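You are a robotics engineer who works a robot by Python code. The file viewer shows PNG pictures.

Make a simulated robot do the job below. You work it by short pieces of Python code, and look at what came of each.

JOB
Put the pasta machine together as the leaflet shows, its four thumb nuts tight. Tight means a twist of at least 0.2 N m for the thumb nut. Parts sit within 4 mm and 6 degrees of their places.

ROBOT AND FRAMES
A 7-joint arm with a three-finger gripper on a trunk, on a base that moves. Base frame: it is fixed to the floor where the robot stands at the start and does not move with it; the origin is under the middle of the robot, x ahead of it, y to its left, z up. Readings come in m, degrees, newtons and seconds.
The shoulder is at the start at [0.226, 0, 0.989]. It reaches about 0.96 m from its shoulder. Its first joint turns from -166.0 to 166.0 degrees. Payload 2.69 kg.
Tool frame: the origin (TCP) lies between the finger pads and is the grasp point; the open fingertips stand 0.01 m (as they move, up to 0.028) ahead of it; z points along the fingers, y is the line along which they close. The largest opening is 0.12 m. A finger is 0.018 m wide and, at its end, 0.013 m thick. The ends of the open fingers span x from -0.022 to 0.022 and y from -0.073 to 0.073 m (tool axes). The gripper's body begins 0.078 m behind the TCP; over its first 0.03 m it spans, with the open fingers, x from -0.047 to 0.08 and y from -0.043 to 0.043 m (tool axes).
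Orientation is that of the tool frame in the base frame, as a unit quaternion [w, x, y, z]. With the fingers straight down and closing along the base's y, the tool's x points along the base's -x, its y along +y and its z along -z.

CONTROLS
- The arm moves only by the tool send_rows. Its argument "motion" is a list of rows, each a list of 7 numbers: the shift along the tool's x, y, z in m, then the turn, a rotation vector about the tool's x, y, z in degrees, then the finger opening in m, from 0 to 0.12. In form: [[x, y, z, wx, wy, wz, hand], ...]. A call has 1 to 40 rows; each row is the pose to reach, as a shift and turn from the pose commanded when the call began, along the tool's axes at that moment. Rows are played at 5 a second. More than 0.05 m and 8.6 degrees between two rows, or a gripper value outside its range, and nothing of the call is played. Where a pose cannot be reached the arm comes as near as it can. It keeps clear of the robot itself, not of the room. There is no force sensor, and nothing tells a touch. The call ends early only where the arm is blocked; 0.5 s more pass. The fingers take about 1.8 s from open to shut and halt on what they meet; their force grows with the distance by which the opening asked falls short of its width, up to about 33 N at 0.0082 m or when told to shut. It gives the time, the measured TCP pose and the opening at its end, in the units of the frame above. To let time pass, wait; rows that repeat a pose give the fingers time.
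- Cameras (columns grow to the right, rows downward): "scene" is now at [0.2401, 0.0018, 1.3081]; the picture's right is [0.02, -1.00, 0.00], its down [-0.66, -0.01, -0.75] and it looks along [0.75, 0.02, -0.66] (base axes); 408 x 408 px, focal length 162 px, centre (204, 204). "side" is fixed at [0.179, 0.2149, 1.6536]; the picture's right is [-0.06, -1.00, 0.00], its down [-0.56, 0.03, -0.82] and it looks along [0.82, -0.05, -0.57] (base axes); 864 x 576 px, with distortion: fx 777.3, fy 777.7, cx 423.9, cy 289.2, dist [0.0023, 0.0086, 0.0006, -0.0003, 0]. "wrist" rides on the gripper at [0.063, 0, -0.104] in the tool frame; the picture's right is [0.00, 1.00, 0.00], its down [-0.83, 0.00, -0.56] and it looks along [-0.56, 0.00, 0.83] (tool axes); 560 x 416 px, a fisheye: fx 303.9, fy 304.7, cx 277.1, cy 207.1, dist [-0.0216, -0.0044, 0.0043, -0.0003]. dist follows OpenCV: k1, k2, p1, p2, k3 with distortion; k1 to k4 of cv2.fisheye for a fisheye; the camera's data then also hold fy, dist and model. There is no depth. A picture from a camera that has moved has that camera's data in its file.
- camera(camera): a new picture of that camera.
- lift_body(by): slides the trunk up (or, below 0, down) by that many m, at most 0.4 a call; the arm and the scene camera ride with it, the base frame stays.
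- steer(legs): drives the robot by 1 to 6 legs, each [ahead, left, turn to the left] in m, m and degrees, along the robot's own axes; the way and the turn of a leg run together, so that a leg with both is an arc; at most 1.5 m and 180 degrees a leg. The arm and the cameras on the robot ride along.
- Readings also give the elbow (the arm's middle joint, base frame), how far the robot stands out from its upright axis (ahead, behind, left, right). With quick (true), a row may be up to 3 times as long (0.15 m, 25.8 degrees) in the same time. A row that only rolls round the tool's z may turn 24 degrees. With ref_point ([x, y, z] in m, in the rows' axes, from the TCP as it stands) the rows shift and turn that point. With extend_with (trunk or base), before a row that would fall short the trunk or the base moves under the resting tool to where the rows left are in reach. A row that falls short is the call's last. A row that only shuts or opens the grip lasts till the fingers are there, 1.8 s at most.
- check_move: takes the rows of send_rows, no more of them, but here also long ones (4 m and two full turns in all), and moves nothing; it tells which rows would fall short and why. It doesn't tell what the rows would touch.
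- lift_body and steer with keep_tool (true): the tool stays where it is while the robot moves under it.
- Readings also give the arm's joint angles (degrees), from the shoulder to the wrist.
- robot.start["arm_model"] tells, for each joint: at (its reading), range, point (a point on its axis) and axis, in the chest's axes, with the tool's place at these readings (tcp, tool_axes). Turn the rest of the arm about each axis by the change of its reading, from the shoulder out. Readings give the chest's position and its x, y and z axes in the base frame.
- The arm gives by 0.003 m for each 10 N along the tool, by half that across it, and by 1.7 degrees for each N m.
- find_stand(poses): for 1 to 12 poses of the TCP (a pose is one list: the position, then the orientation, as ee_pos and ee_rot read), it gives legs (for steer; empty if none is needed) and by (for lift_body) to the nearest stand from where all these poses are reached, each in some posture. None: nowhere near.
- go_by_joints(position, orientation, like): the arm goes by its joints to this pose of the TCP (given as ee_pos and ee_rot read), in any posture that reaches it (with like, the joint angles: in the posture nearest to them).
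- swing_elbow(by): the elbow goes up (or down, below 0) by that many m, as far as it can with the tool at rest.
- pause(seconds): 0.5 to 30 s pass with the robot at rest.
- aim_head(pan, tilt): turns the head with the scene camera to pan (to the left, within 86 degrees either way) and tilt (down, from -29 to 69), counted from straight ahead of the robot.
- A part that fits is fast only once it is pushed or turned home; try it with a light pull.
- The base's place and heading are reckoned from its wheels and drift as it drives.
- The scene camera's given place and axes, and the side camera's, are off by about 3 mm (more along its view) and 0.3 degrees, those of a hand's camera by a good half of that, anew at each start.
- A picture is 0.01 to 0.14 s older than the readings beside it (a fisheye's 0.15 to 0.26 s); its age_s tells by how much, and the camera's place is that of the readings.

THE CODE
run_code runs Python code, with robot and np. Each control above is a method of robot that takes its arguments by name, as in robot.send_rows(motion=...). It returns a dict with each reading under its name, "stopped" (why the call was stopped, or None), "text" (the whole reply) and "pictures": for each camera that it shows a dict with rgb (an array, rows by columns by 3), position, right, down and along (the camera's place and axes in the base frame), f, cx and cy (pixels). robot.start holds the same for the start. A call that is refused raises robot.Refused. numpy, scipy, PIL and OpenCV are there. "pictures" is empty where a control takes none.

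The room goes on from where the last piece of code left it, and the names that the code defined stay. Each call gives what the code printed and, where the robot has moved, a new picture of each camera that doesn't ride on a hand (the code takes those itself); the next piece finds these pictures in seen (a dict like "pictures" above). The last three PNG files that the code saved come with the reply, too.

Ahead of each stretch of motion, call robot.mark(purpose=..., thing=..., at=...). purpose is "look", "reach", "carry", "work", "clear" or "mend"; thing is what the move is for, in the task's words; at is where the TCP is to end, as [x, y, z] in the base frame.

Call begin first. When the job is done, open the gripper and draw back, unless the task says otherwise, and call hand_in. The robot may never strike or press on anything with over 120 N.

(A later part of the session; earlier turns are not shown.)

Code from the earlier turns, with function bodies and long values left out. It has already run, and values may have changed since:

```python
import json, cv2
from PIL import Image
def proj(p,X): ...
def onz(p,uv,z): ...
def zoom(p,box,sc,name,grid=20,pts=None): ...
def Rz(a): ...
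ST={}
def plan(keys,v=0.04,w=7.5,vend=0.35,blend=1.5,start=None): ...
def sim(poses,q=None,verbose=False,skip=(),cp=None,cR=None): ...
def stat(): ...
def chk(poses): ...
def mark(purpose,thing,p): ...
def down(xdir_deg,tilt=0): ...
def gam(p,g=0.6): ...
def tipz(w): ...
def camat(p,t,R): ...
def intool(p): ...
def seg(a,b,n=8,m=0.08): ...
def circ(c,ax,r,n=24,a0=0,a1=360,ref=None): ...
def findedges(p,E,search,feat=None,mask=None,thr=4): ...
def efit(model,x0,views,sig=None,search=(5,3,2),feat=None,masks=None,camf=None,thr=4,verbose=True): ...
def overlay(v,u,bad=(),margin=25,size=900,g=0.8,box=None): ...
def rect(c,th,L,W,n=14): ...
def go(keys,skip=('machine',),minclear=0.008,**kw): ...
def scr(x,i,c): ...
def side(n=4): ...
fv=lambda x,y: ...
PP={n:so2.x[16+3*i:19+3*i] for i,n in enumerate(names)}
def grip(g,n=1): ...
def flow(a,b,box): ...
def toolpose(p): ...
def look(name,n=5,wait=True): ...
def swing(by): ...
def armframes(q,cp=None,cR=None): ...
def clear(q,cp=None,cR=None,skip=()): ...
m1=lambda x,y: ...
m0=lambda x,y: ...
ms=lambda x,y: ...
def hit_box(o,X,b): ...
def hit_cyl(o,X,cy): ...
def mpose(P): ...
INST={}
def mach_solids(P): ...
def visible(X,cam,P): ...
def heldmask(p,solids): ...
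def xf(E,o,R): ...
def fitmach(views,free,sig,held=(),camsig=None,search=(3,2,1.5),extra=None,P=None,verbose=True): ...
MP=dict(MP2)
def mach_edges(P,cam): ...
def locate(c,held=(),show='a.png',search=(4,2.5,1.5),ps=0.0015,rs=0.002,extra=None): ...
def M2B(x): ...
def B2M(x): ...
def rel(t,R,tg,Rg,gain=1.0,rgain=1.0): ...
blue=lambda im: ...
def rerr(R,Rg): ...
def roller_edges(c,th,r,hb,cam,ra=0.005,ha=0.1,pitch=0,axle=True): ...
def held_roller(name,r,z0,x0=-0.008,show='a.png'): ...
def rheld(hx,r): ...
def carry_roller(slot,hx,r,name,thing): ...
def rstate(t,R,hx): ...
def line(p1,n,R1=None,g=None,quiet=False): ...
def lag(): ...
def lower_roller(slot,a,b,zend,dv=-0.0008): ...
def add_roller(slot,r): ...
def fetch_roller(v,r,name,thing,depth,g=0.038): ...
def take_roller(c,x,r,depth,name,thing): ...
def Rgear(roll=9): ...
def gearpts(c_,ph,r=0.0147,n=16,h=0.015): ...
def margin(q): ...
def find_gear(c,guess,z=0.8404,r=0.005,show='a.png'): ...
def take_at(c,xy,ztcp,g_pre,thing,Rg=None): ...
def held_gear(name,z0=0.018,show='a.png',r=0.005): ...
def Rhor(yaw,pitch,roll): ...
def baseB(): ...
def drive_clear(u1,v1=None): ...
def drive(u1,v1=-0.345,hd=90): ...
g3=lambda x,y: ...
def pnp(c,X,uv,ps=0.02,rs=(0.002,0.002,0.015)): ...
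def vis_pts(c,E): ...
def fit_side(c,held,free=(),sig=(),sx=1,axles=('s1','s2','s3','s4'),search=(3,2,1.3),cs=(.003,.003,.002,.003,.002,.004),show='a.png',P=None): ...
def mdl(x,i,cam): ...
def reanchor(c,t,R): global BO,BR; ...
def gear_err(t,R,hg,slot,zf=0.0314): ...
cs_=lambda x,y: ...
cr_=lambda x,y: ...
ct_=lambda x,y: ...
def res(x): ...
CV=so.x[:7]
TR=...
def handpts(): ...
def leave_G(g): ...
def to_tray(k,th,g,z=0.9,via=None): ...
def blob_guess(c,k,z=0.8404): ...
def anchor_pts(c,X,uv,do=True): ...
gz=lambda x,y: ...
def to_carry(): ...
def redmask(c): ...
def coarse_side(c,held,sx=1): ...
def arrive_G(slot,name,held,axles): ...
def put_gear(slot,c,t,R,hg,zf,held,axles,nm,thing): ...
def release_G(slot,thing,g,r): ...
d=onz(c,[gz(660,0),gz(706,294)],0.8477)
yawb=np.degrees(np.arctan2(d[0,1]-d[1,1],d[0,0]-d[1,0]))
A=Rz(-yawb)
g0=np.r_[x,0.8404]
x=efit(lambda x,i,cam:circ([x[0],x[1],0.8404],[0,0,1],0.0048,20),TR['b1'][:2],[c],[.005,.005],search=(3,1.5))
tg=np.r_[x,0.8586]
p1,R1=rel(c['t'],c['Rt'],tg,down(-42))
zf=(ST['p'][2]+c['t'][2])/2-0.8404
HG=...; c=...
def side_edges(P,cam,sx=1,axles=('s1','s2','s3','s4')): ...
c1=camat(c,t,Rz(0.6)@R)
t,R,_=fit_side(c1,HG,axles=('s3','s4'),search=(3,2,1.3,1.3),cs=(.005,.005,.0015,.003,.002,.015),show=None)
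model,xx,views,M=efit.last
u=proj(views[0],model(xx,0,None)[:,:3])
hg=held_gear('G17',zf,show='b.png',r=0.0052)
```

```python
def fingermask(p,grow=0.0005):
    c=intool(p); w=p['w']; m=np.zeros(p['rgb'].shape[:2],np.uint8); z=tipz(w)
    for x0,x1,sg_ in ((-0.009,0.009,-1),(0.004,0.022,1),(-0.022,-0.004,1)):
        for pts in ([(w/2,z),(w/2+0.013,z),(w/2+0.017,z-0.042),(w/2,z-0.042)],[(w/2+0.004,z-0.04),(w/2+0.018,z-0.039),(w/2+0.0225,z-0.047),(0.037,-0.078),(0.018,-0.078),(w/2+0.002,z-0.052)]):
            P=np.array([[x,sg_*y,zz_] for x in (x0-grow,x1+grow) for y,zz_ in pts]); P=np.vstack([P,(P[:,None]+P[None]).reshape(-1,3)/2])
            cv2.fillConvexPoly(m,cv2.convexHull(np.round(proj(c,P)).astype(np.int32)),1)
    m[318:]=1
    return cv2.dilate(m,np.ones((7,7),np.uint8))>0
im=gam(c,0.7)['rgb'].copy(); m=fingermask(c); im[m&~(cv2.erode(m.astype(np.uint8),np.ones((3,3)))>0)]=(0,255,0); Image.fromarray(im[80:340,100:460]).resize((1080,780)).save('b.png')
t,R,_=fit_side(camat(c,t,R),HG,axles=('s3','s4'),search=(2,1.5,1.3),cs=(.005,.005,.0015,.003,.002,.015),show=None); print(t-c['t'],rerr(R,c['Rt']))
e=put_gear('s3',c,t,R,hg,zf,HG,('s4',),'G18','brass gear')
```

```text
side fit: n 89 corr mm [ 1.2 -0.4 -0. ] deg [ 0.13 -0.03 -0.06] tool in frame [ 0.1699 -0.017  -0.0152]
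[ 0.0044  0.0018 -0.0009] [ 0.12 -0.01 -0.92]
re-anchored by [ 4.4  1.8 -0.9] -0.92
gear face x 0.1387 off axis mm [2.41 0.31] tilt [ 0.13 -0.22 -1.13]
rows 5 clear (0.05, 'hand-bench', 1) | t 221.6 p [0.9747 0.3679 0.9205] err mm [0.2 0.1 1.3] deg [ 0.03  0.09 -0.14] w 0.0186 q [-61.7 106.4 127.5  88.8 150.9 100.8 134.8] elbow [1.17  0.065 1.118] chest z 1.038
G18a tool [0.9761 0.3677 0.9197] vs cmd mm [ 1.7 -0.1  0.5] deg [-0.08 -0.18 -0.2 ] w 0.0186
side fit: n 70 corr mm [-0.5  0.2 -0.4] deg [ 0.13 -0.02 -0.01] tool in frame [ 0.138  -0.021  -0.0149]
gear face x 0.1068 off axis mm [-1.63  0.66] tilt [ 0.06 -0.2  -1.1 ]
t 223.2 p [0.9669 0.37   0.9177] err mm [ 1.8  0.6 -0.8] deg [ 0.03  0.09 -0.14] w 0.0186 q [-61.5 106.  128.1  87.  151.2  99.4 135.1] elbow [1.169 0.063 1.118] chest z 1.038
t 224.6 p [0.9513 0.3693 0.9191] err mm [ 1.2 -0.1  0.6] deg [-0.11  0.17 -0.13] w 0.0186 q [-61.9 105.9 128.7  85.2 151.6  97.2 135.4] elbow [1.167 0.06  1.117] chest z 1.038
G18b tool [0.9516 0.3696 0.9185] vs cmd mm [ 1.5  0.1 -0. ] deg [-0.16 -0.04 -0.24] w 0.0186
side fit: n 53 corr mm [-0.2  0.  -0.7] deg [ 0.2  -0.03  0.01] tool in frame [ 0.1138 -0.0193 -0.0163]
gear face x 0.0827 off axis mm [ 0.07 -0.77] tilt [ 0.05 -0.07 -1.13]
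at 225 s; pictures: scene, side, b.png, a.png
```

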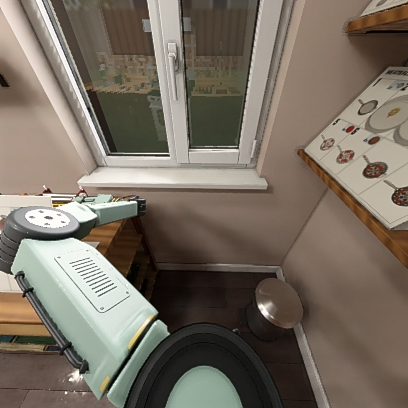

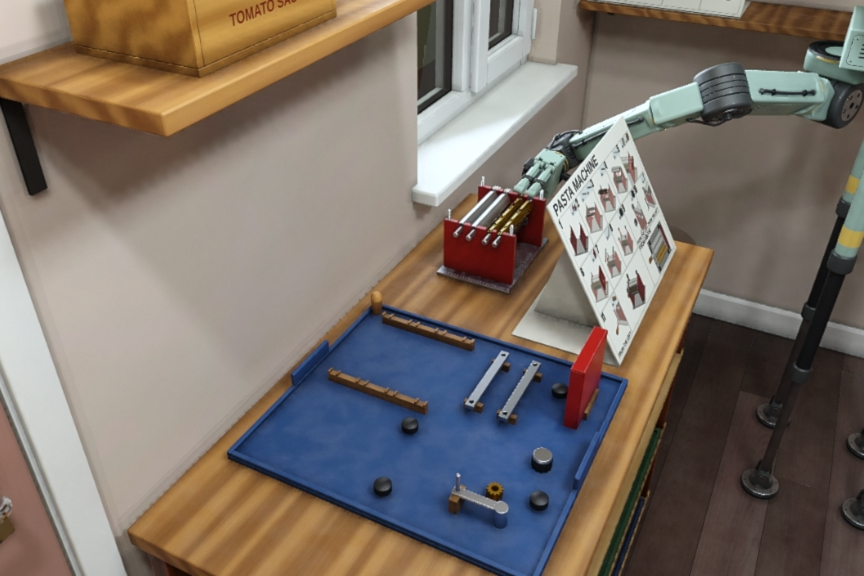

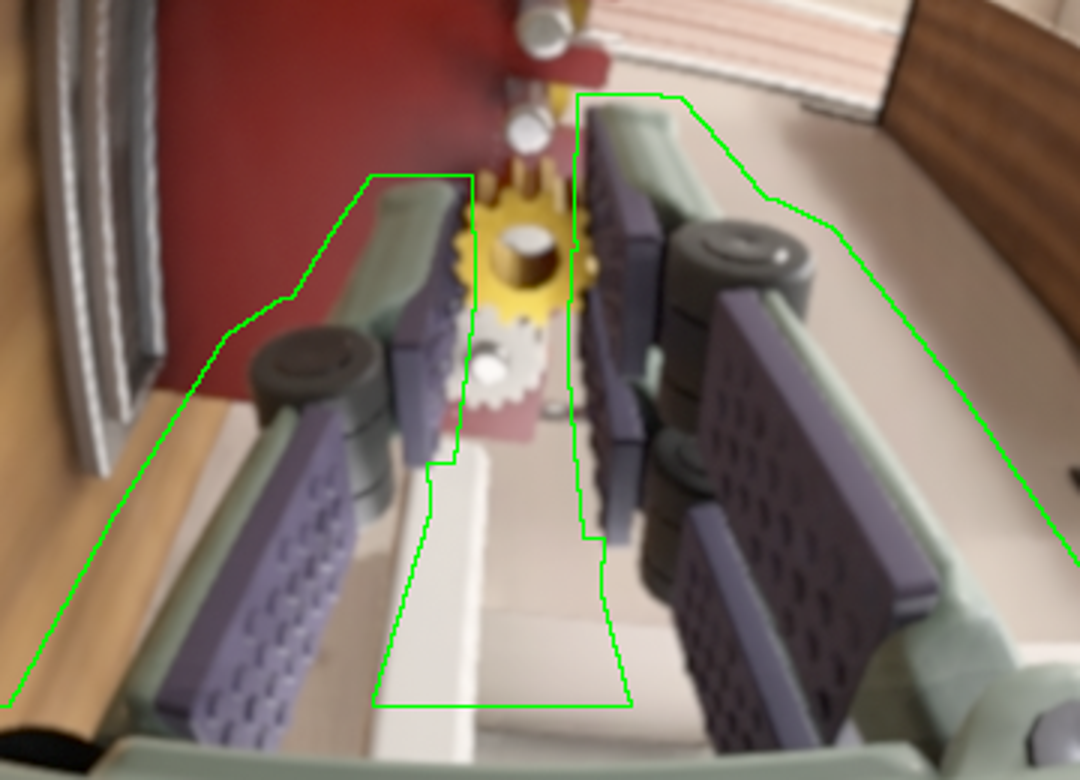

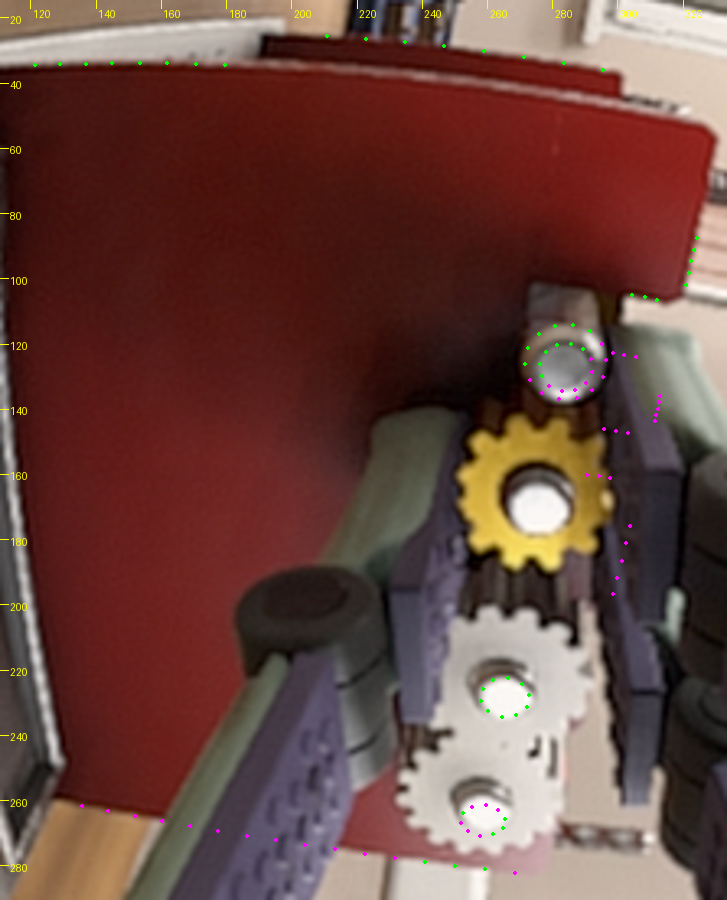

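```python
import inspect
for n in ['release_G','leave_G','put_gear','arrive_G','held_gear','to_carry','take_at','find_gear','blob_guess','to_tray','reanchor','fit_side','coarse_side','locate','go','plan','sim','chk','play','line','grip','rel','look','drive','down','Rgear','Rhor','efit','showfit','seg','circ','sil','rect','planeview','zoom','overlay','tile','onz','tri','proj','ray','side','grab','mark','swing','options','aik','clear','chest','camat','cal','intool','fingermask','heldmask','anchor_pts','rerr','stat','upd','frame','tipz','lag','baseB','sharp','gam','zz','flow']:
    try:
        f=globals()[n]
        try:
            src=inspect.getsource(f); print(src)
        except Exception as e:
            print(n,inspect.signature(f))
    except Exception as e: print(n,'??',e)
stat()
```

```text
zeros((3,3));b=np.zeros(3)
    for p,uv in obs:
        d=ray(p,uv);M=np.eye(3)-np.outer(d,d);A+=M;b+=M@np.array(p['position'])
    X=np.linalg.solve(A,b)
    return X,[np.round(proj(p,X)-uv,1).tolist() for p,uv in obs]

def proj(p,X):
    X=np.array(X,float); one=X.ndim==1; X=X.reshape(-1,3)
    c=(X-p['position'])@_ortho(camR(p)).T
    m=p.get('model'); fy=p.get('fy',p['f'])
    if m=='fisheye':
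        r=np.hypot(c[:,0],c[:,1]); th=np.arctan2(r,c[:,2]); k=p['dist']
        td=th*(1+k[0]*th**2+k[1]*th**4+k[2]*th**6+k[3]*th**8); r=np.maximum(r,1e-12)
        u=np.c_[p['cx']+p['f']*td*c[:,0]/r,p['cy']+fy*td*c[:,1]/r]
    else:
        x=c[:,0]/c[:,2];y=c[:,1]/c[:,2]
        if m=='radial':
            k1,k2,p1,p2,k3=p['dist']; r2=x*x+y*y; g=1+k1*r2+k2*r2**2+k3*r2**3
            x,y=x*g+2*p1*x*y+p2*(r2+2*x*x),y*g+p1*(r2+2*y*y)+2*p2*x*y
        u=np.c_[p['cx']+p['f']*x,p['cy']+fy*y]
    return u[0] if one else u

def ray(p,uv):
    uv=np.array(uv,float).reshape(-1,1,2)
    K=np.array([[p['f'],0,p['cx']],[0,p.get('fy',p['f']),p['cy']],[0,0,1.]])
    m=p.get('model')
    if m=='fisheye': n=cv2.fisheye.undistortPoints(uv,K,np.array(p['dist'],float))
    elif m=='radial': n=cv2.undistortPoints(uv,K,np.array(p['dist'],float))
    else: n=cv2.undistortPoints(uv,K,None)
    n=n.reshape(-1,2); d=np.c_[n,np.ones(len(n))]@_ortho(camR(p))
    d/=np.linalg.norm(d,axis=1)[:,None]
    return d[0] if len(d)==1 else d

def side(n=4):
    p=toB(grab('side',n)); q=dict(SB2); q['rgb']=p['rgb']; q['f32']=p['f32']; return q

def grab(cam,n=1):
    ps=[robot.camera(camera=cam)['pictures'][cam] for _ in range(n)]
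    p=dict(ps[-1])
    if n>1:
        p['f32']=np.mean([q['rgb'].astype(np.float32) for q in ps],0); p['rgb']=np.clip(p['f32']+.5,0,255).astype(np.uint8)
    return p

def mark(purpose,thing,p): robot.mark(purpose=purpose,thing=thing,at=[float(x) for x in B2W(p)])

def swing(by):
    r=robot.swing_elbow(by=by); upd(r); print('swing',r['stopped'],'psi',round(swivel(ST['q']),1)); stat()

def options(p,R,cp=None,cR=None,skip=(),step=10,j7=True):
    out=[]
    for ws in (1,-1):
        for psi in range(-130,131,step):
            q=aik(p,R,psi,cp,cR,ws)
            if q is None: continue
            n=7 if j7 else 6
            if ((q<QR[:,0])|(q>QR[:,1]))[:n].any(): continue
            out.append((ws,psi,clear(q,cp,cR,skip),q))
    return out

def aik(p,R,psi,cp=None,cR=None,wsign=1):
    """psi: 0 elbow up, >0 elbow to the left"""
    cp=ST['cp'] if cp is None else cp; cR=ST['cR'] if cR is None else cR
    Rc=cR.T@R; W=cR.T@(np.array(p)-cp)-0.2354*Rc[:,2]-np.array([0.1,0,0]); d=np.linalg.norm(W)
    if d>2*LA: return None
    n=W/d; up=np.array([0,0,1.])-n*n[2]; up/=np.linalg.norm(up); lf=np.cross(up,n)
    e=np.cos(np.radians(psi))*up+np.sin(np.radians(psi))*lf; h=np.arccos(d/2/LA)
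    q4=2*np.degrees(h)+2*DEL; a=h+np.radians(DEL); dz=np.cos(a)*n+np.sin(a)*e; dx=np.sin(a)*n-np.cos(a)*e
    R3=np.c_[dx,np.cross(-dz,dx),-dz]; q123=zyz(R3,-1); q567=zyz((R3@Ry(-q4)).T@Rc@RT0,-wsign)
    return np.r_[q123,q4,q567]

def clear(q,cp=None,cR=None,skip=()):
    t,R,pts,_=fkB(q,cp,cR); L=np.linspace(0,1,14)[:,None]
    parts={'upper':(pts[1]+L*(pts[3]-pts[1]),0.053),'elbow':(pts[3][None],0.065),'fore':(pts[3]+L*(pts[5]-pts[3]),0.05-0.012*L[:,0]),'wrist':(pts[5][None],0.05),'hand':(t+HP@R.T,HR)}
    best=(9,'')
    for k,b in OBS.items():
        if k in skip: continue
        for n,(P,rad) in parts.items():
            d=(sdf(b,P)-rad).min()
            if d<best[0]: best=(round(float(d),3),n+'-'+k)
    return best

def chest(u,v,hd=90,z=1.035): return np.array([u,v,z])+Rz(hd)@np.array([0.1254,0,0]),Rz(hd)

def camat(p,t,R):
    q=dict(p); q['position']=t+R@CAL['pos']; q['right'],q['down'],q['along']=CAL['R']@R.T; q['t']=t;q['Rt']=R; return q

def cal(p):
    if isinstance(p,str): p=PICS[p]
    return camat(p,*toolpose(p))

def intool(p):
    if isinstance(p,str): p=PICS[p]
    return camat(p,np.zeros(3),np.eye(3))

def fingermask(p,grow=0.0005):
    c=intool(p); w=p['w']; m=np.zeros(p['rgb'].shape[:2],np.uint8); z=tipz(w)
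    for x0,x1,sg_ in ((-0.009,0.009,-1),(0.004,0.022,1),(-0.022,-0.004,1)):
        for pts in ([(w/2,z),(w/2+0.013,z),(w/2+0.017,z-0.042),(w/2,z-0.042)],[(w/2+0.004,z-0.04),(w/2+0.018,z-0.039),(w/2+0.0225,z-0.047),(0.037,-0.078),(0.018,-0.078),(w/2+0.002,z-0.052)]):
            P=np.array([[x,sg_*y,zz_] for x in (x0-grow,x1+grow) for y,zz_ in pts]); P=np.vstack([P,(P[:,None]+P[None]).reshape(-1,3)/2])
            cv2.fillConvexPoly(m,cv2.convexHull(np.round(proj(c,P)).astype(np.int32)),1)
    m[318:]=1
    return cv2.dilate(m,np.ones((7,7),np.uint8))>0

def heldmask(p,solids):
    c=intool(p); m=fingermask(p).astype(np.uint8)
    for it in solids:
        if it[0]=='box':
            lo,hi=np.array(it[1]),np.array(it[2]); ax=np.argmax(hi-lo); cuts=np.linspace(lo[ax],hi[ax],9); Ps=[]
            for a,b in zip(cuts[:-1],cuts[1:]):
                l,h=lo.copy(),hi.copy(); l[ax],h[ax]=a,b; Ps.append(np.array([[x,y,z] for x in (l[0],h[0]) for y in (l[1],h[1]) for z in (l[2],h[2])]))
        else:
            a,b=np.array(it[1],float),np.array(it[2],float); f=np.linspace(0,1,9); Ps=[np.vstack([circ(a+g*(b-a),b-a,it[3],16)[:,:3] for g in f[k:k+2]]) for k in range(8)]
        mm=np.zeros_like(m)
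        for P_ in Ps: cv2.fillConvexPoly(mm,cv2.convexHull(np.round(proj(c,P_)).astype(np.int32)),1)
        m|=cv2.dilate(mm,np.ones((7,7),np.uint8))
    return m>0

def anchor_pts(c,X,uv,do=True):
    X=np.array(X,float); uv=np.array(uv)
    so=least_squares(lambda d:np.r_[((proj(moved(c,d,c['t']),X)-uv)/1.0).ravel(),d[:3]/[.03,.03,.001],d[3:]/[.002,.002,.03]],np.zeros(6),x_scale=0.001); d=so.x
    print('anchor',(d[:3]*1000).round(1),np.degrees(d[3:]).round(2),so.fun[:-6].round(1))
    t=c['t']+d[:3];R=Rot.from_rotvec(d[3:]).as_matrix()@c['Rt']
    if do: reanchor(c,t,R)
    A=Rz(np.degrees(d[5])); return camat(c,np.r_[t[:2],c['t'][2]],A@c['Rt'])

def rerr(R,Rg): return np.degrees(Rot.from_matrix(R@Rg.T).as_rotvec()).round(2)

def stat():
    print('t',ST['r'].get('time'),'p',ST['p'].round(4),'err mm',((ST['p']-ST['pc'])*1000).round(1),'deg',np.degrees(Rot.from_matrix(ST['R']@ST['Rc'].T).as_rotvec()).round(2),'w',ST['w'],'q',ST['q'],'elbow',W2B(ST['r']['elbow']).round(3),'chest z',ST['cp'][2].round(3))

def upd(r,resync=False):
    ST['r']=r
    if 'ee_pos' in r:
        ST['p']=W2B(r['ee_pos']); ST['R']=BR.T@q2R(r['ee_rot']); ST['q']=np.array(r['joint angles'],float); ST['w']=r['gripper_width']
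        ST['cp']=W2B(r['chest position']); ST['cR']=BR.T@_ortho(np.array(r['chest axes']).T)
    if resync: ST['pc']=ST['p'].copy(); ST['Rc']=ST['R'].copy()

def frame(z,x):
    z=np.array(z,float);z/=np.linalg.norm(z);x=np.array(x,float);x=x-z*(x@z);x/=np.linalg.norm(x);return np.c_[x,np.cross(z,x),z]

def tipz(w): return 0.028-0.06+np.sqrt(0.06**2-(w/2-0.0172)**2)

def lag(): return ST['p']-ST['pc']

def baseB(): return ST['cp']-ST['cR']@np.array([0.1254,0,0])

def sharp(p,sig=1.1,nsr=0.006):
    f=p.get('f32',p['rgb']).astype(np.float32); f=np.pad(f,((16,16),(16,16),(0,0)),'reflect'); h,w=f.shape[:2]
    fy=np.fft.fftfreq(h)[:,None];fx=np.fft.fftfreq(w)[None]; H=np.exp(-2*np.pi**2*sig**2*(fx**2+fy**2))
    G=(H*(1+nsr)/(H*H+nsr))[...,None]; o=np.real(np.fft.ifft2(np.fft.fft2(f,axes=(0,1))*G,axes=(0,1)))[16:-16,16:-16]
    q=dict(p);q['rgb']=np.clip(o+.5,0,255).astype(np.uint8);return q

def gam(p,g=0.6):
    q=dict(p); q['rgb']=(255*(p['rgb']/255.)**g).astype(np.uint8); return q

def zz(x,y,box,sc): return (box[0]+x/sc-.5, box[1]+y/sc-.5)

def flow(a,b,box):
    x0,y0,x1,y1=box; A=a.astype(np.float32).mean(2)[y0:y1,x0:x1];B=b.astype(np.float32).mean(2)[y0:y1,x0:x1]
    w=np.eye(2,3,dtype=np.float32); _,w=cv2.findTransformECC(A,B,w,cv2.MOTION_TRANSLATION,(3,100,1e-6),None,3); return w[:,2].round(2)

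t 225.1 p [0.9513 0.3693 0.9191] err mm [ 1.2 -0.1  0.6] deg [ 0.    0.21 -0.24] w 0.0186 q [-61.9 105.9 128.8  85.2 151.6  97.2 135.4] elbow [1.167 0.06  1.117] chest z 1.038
at 225 s; pictures: none, as the robot has not moved
```

```python
ok=release_G('s3','brass gear',0.030,0.0118)
s=side(4); zoom(s,(0,0,864,576),1.3,'a.png',grid=50)
print(TR, PP, CV)
```

```text
rows 11 clear (0.05, 'hand-bench', 0) | t 228.4 p [0.9922 0.4004 1.1583] err mm [ 0.8  0.4 -1.7] deg [ 0.06 -0.08 -0.12] w 0.039 q [-76.2 116.1  89.4  89.8 139.8  88.7 144.9] elbow [ 1.157 -0.017  1.196] chest z 1.038
{'w2': array([0.4043, 0.1281, 0.8404]), 'b1': array([0.3727, 0.2708, 0.8404]), 'b2': array([0.2744, 0.1463, 0.8404]), 'w1': array([0.3198, 0.4233, 0.8404]), 'dial': array([0.3553, 0.1089, 0.8467]), 'n1': array([0.2131, 0.2846, 0.8405]), 'n2': array([0.3317, 0.3068, 0.8405]), 'n3': array([0.2871, 0.0883, 0.8405]), 'n4': array([0.5054, 0.1357, 0.8405])} {'scrA': array([0.1789, 0.477 , 0.8416]), 'scrB': array([0.1929, 0.4796, 0.8381]), 'scrC': array([0.2006, 0.3333, 0.839 ]), 'scrD': array([0.2148, 0.3349, 0.8379]), 'w1': array([0.3201, 0.4236, 0.8411]), 'b2': array([0.2741, 0.1465, 0.8401]), 'ax1': array([0.3599, 0.4644, 0.8479]), 'ax2': array([0.3603, 0.4129, 0.8483]), 'ax3': array([0.3605, 0.3609, 0.8484]), 'b1': array([0.3717, 0.2711, 0.8401]), 'h1': array([0.4062, 0.2417, 0.8477]), 'h2': array([0.5321, 0.2417, 0.8463]), 'h3': array([0.4062, 0.1871, 0.8476]), 'h4': array([0.5316, 0.1874, 0.8473]), 'dial': array([0.3538, 0.109 , 0.8467]), 'pin': array([0.2351, 0.1838, 0.8854]), 'combC': array([0.2805, 0.1778, 0.8372]), 'combD': array([0.2942, 0.178 , 0.8353]), 'scrC2': array([0.2382, 0.3149, 0.8381])} [ 0.5     0.0968  0.8261 -0.0806  0.1112  0.02    0.1113]
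at 228 s; pictures: scene, side, a.png
```

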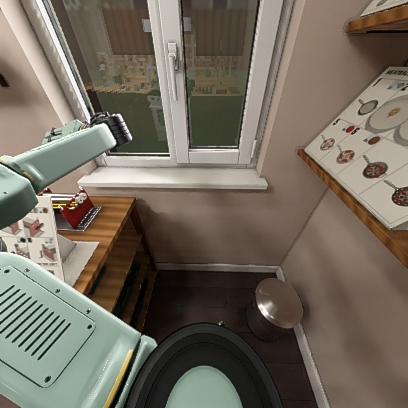

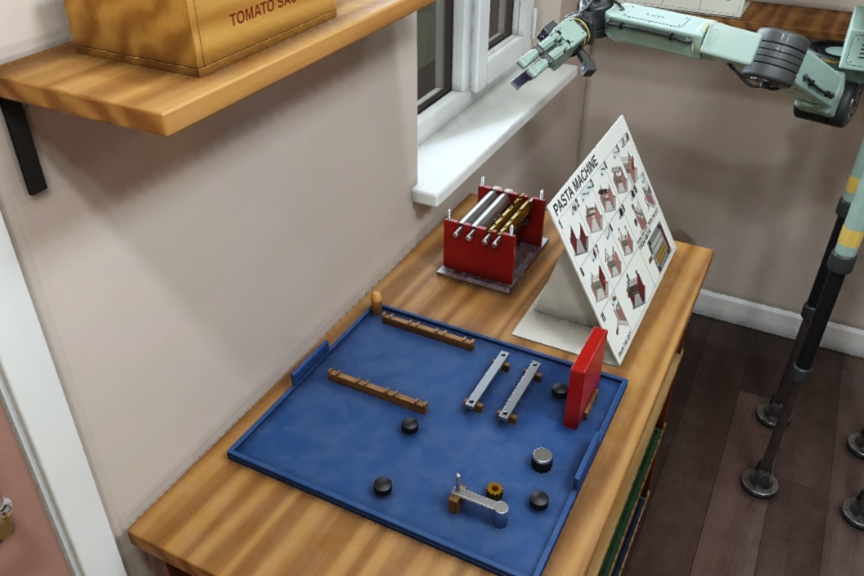

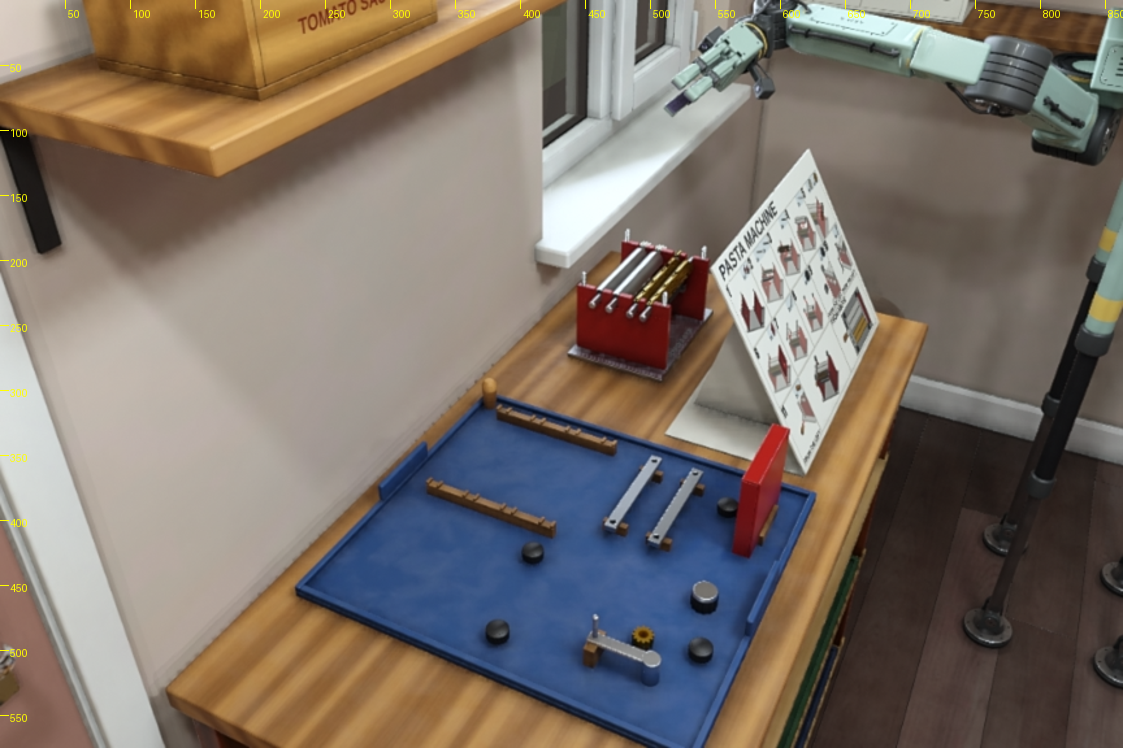

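```python
mark('reach','brass gear',[0.2744,0.1463,0.8586])
if drive(0.88,-0.35):
    ks=to_tray('b2',0,0.04,z=0.915)
    ps=plan(ks); print(sim(ps,skip=()))
    print(chk(ps))
```

```text
drive clearance (0.081, 'fore-leaf')
None base [ 0.8743 -0.3497  1.0379] 89.89
t 233.3 p [0.4083 0.4056 1.16  ] err mm [0. 0. 0.] deg [0. 0. 0.] w 0.039 q [-76.1 116.2  89.5  89.7 139.9  88.6 145. ] elbow [ 0.57  -0.012  1.197] chest z 1.038
(array([-92.7361,  90.1794,  69.6383,  56.8961, 101.3056, 107.0649, 127.3937]), np.float64(0.0), (0.083, 'fore-leaf', 0))
every row is in reach
at 233 s; pictures: scene, side
```

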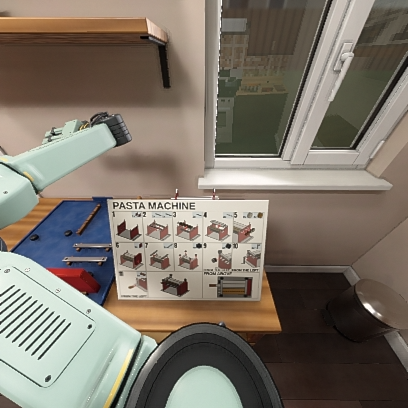

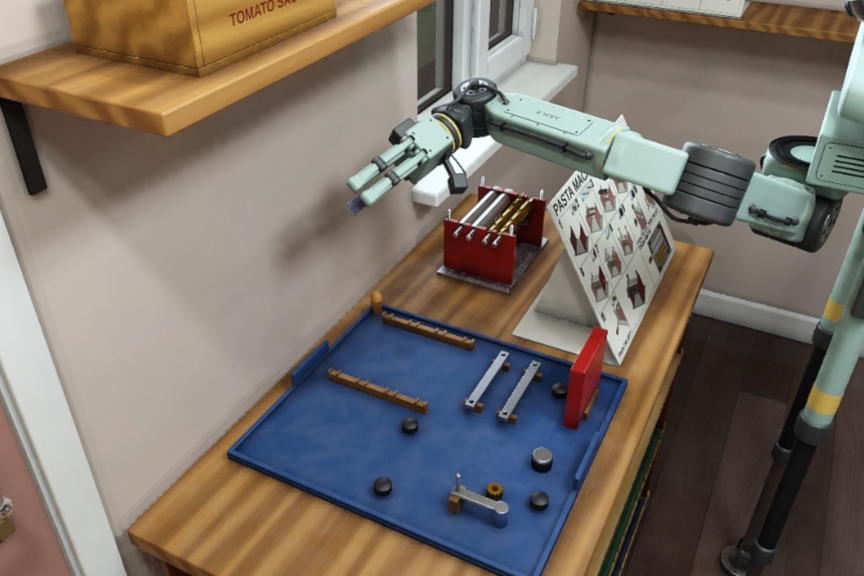

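```python
ks=to_tray('b2',0,0.04,z=0.918)
ks=[(np.array(k[0])+([0.002,-0.016,0] if i else [0,0,0]),)+tuple(k[1:]) for i,k in enumerate(ks)]
go(ks,skip=())
c=look('B2a'); g0=blob_guess(c,'b2'); print(g0); x=find_gear(c,g0)
zoom(gam(c,0.8),(0,0,560,416),2,'b.png',grid=40)
```

```text
rows 19 clear (0.083, 'fore-leaf', 0) | t 238.3 p [0.2779 0.1286 0.9185] err mm [ 0.  -1.6  0.5] deg [-0.28 -0.3  -0.08] w 0.039 q [-96.5  96.   80.2  58.8  89.8 101.9 127.1] elbow [ 0.518 -0.13   1.08 ] chest z 1.038
B2a tool [0.278  0.1298 0.9185] vs cmd mm [ 0.1 -0.4  0.5] deg [-0.22 -0.17 -0.17] w 0.039
[0.2692 0.1365]
n 20 med px 0.24 x [0.2688 0.1366] sd [0.0001 0.0001]
at 239 s; pictures: scene, side, a.png, b.png
```

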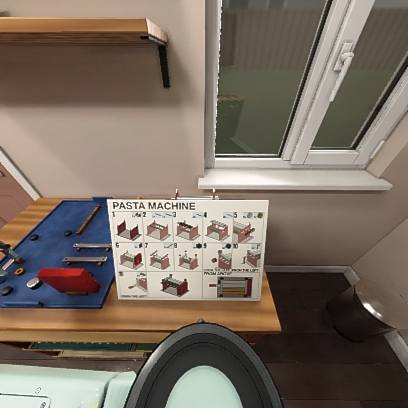

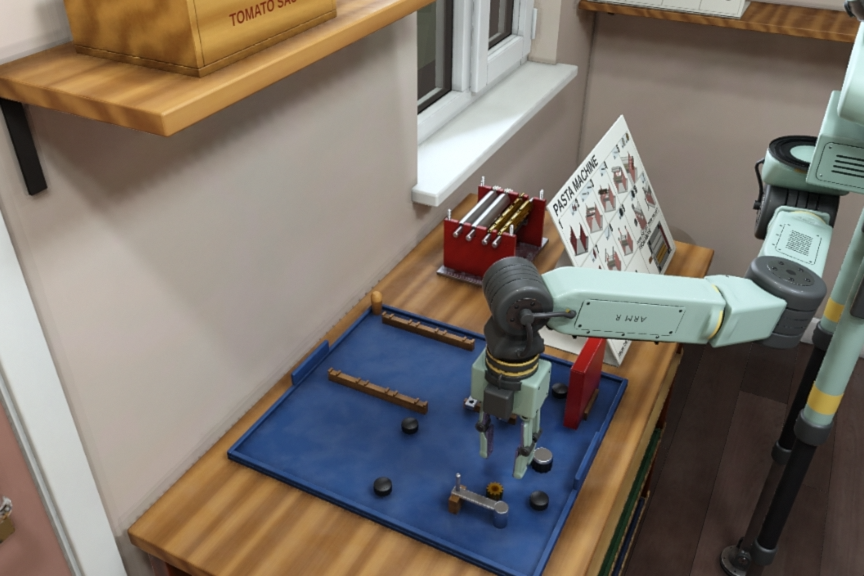

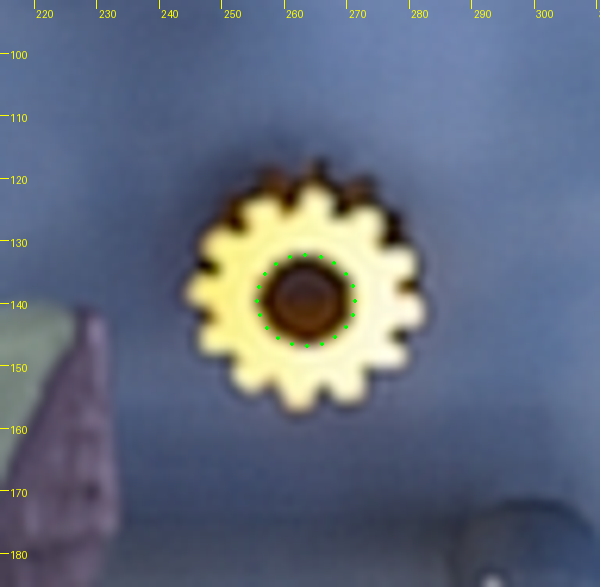

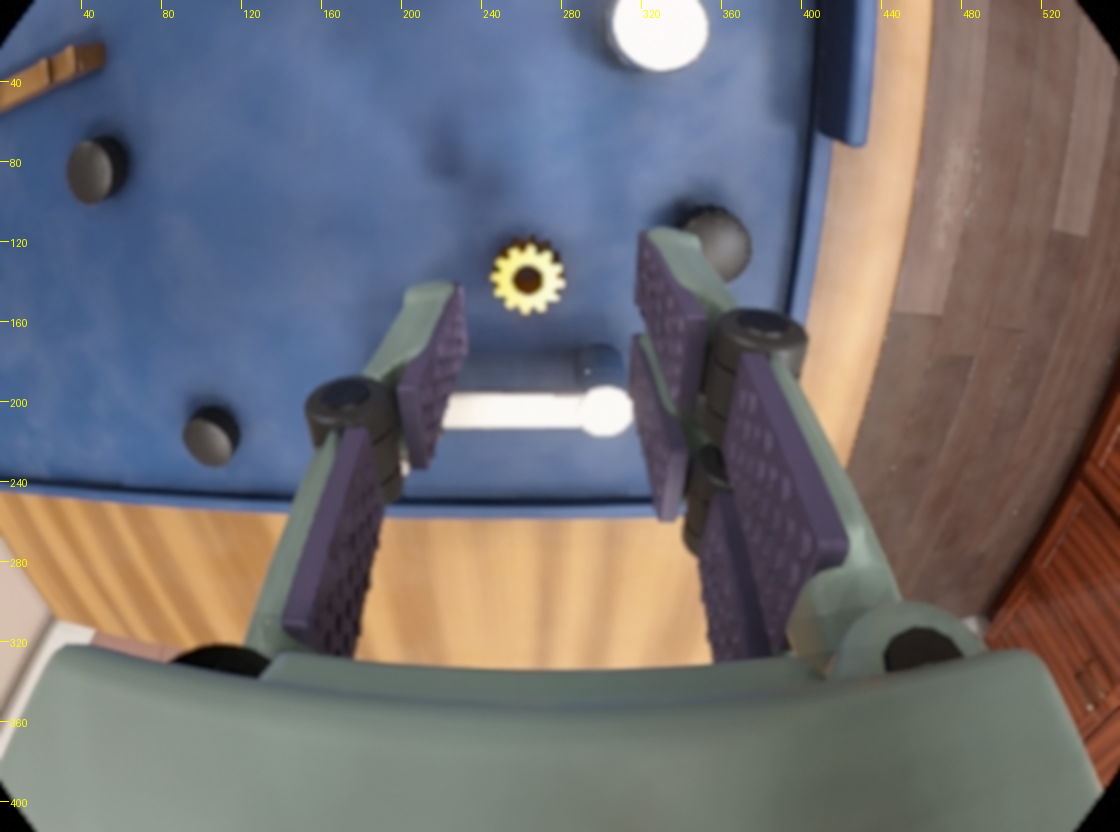

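```python
print('hub',onz(c,(302,204.5),0.859),'n3',onz(c,(355,122),0.8405),'n1',onz(c,(105,218),0.8405),'n2',onz(c,(46,85),0.8405))
take_at(c,x,0.8586,0.032,'brass gear',down(0))
c=look('B2b'); zf=c['t'][2]-0.8404; print(zf); hg=held_gear('B2b',zf)
```

```text
hub [0.2318 0.112  0.859 ] n3 [0.282  0.0787 0.8405] n1 [0.2069 0.2708 0.8405] n2 [0.3236 0.2953 0.8405]
rows 6 clear (0.093, 'hand-cover', 5) | t 240.3 p [0.2676 0.138  0.8597] err mm [-1.   0.9  1.6] deg [-0.1  -0.14  0.08] w 0.0323 q [-95.5  91.7  83.   57.6  92.3  96.9 127.6] elbow [ 0.513 -0.122  1.054] chest z 1.038
t 241.3 p [0.2676 0.1378 0.8594] err mm [-1.1  0.8  1.3] deg [-0.1  -0.14  0.08] w 0.0185 q [-95.5  91.7  83.   57.6  92.3  96.8 127.6] elbow [ 0.513 -0.122  1.054] chest z 1.038
B2b tool [0.2683 0.1378 0.8585] vs cmd mm [-0.4  0.7  0.3] deg [-0.09 -0.04 -0.06] w 0.0185
0.01807226793328165
n 24 med px 0.07 x [0.0005 0.0004 0.005 ] sd [0.0001 0.0001 0.    ]
at 242 s; pictures: scene, side, a.png
```

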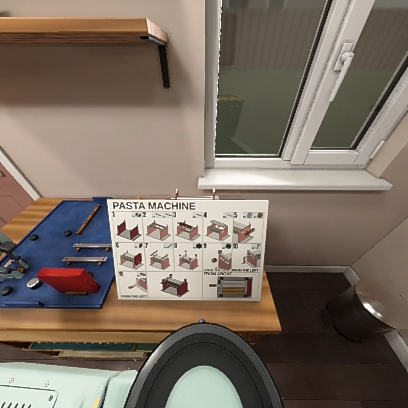

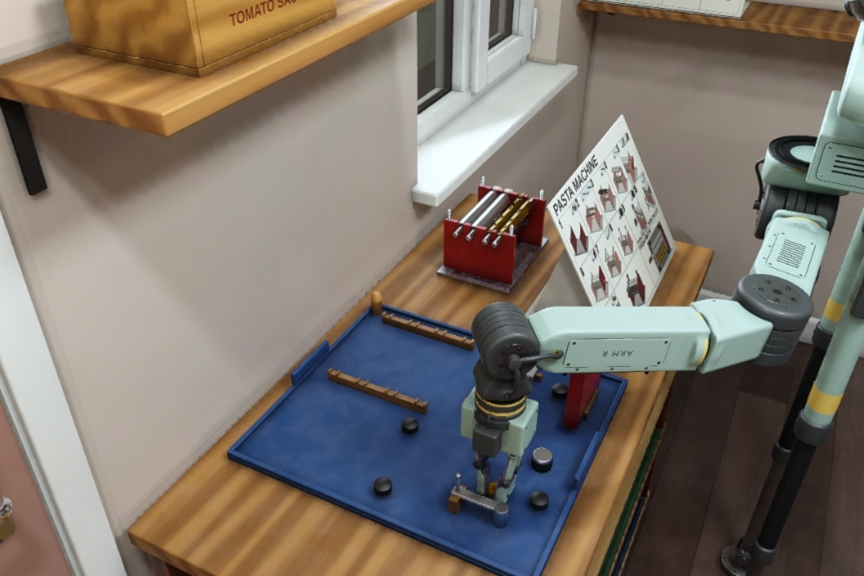

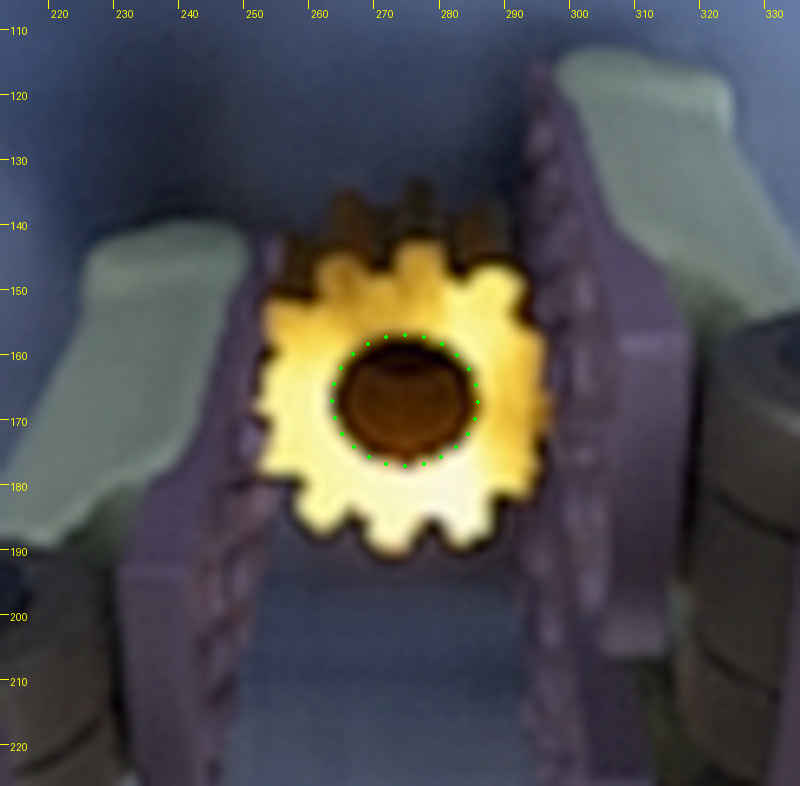

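```python
mark('carry','brass gear',M2B([0.083+zf+0.014,MP['s4'],-0.016]))
HG=[('cyl',[0,0,zf],[0,0,zf+0.014],0.0118)]
if to_carry():
    look('B2c',wait=False); hg=held_gear('B2c',zf,show=None)
    if drive(1.458,-0.35):
        c,t,R=arrive_G('s4','B2d',HG,('s4',))
```

```text
rows 19 clear (0.094, 'hand-cover', 0) | t 246.1 p [0.3982 0.399  1.1593] err mm [-1.1 -1.  -0.7] deg [ 0.   -0.26 -0.11] w 0.0185 q [-77.2 115.7  88.8  89.5 140.   88.4 145.7] elbow [ 0.57  -0.017  1.194] chest z 1.037
B2c tool [0.3986 0.3996 1.1597] vs cmd mm [-0.7 -0.4 -0.3] deg [-0.05 -0.16 -0.15] w 0.0185
n 19 med px 0.16 x [0.0006 0.0006 0.0054] sd [0.0001 0.0001 0.0001]
drive clearance (0.081, 'fore-leaf')
None base [ 1.462  -0.3522  1.0365] 90.18
t 251.2 p [0.9797 0.3938 1.16  ] err mm [0. 0. 0.] deg [0. 0. 0.] w 0.0185 q [-77.1 115.8  88.8  89.4 139.9  88.4 145.8] elbow [ 1.149 -0.02   1.194] chest z 1.036
rows 11 clear (0.051, 'hand-bench', 10) | t 254.3 p [1.0034 0.349  0.9208] err mm [0.4 0.5 1.3] deg [ 0.12 -0.16  0.05] w 0.0185 q [-62.7 107.1 125.7  95.3 149.9 107.1 133.3] elbow [1.161 0.058 1.124] chest z 1.037
B2d tool [1.0045 0.3494 0.9208] vs cmd mm [1.5 0.9 1.3] deg [ 0.08 -0.17 -0.04] w 0.0185
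coarse [0.8003 0.008  0.014 ]
side fit: n 41 corr mm [-1.2 -0.6  1. ] deg [0.06 0.03 0.1 ] tool in frame [ 0.1737 -0.0261 -0.0123]
at 255 s; pictures: scene, side, a.png
```

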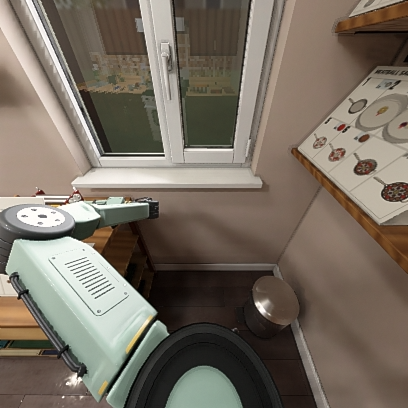

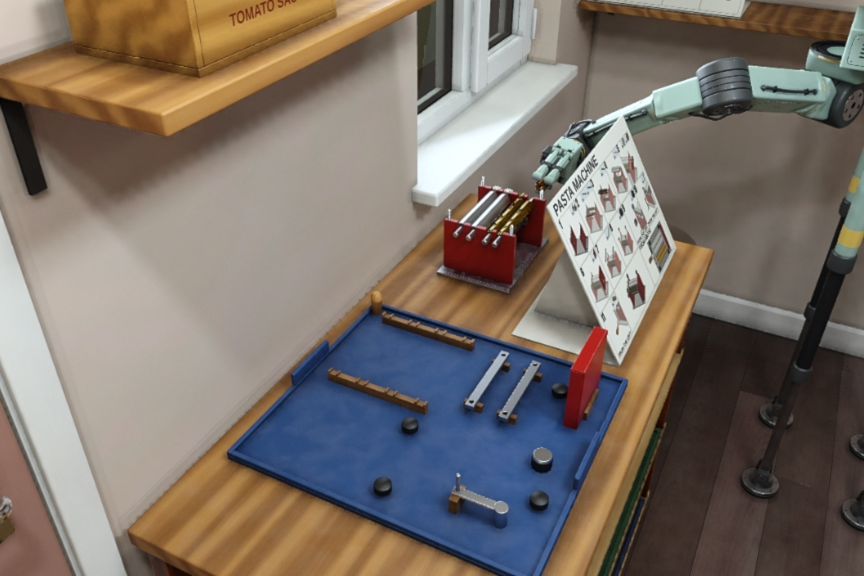

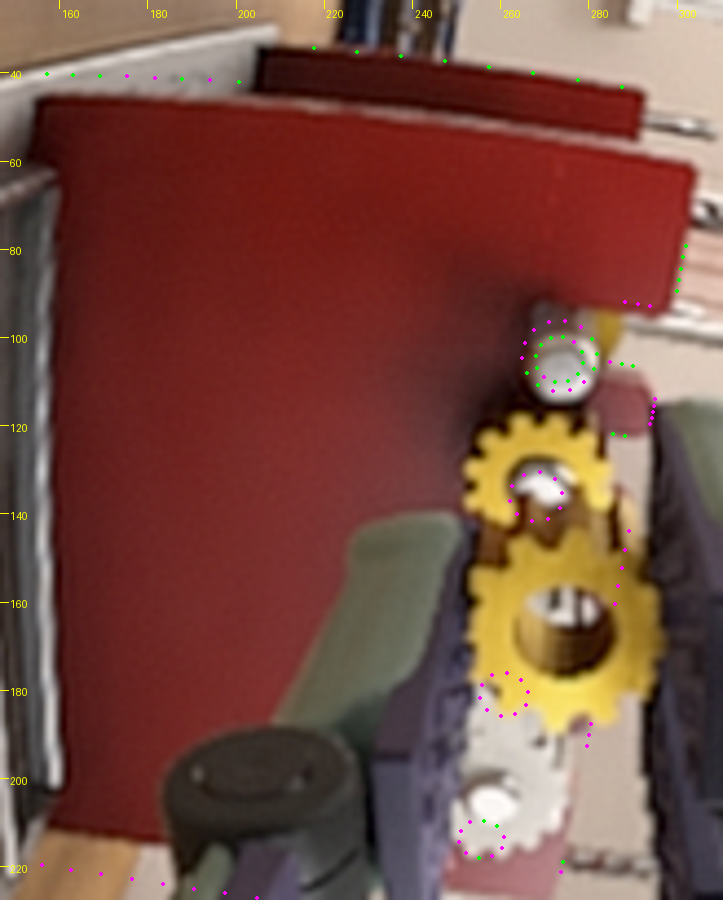

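```python
X=[M2B([MP['G']+MP['T'],-MP['L'],0]),M2B([0.1013,MP['as4'],MP['az']]),M2B([MP['G']+MP['T'],-MP['L'],-MP['H']]),M2B([0.1013,MP['as3'],MP['az']]),M2B([-MP['G'],-MP['L'],0])]
uv=[(303.7,61.5),(273.5,108),(154.8,45.8),(269.5,134),(292.5,44.5)]
c1=anchor_pts(c,X,uv,do=False)
t,R,_=fit_side(c1,HG,axles=('s4',),search=(3,2,1.3),cs=(.003,.003,.0015,.003,.002,.012))
print((t-c['t'])*1000, rerr(R,c['Rt']))
hg2=held_gear('B2d',zf,show='b.png'); print(hg,hg2)
```

```text
anchor [23.5  6.   0.2] [-0.    0.04 -1.3 ] [ 0.4 -0.  -0.  -1.4  0.2  0.4 -0.8  1.   0.9  0.2]
side fit: n 61 corr mm [-0.6 -0.3 -0.5] deg [ 0.06 -0.02 -0.11] tool in frame [ 0.1898 -0.0338 -0.0138]
[22.8322  5.6325 -0.5038] [ 0.06 -0.02 -1.4 ]
n 24 med px 0.1 x [0.0006 0.0003 0.0052] sd [0.0001 0.0001 0.    ]
[0.0006 0.0006 0.0054] [0.0006 0.0003 0.0052]
at 255 s; pictures: a.png, b.png
```

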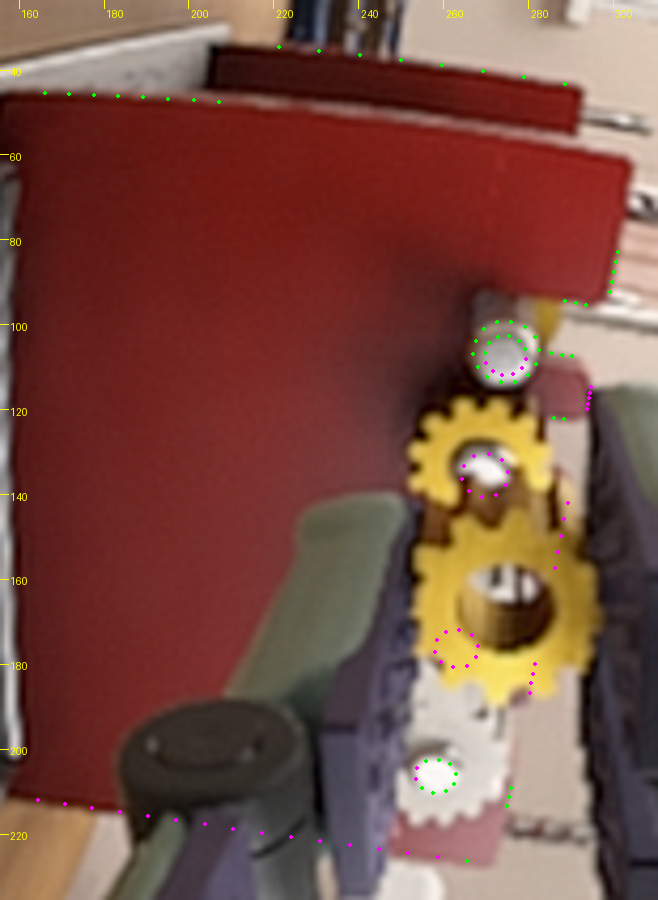

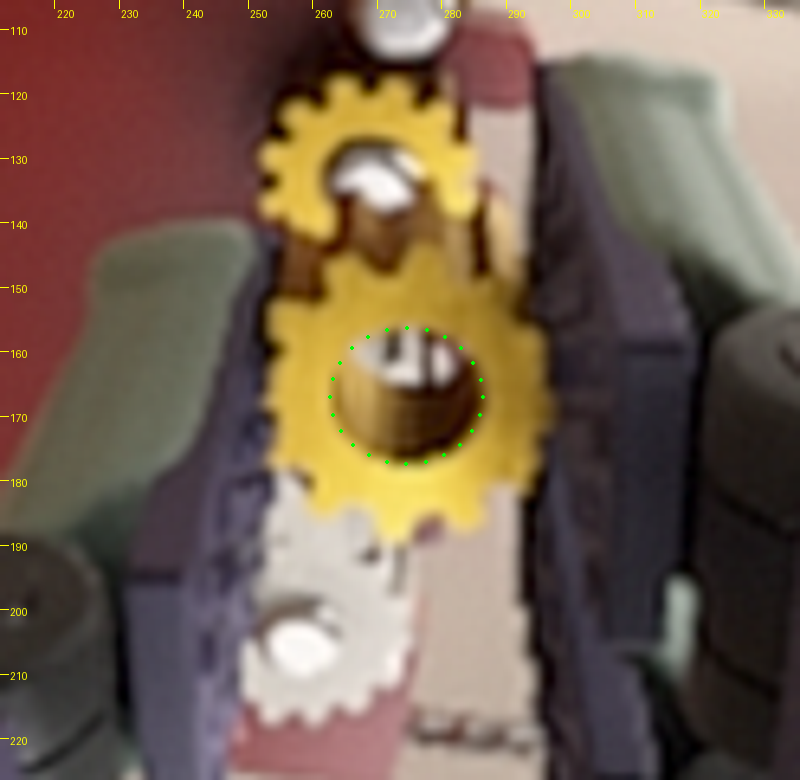

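```python
hg=np.array([0.00055,0.00035,0.005])
e=put_gear('s4',c,t,R,hg,zf,HG,('s4',),'B2e','brass gear'); print(e)
```

```text
re-anchored by [22.8  5.6 -0.5] -1.4
gear face x 0.1577 off axis mm [7.03 1.95] tilt [ 0.14 -0.19 -1.41]
rows 7 clear (0.049, 'hand-bench', 2) | t 256.6 p [0.9746 0.3481 0.9207] err mm [0.7 1.8 3.2] deg [ 0.12 -0.16  0.05] w 0.0185 q [-65.7 107.1 127.4  91.3 151.9 100.4 134.2] elbow [1.171 0.046 1.121] chest z 1.036
B2ea tool [0.9749 0.3483 0.9207] vs cmd mm [1.  2.  3.2] deg [ 0.04 -0.16 -0.04] w 0.0185
side fit: n 41 corr mm [-1.3  0.5 -1.8] deg [ 0.04 -0.02  0.28] tool in frame [ 0.136  -0.0401 -0.0152]
gear face x 0.1039 off axis mm [0.63 0.61] tilt [ 0.08 -0.18 -1.14]
t 258.3 p [0.9665 0.3463 0.9187] err mm [-1.   0.6  1.8] deg [ 0.12 -0.16  0.05] w 0.0185 q [-66.  107.  127.8  90.5 152.1  99.4 134.2] elbow [1.169 0.042 1.122] chest z 1.036
t 259.3 p [0.9542 0.3475 0.9197] err mm [1.7 1.8 2.8] deg [ 0.19 -0.21  0.12] w 0.0185 q [-66.2 106.9 128.3  88.7 152.4  97.5 134.6] elbow [1.165 0.042 1.118] chest z 1.036
B2eb tool [0.9548 0.3476 0.9188] vs cmd mm [2.3 1.9 1.9] deg [ 0.03 -0.19  0.04] w 0.0185
side fit: n 46 corr mm [-1.3  0.4 -1. ] deg [ 0.12 -0.04  0.11] tool in frame [ 0.1159 -0.0409 -0.0163]
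gear face x 0.0838 off axis mm [-0.12 -0.52] tilt [ 0.15 -0.22 -1.22]
[ 0.0838 -0.0001 -0.0005]
at 260 s; pictures: scene, side, a.png
```

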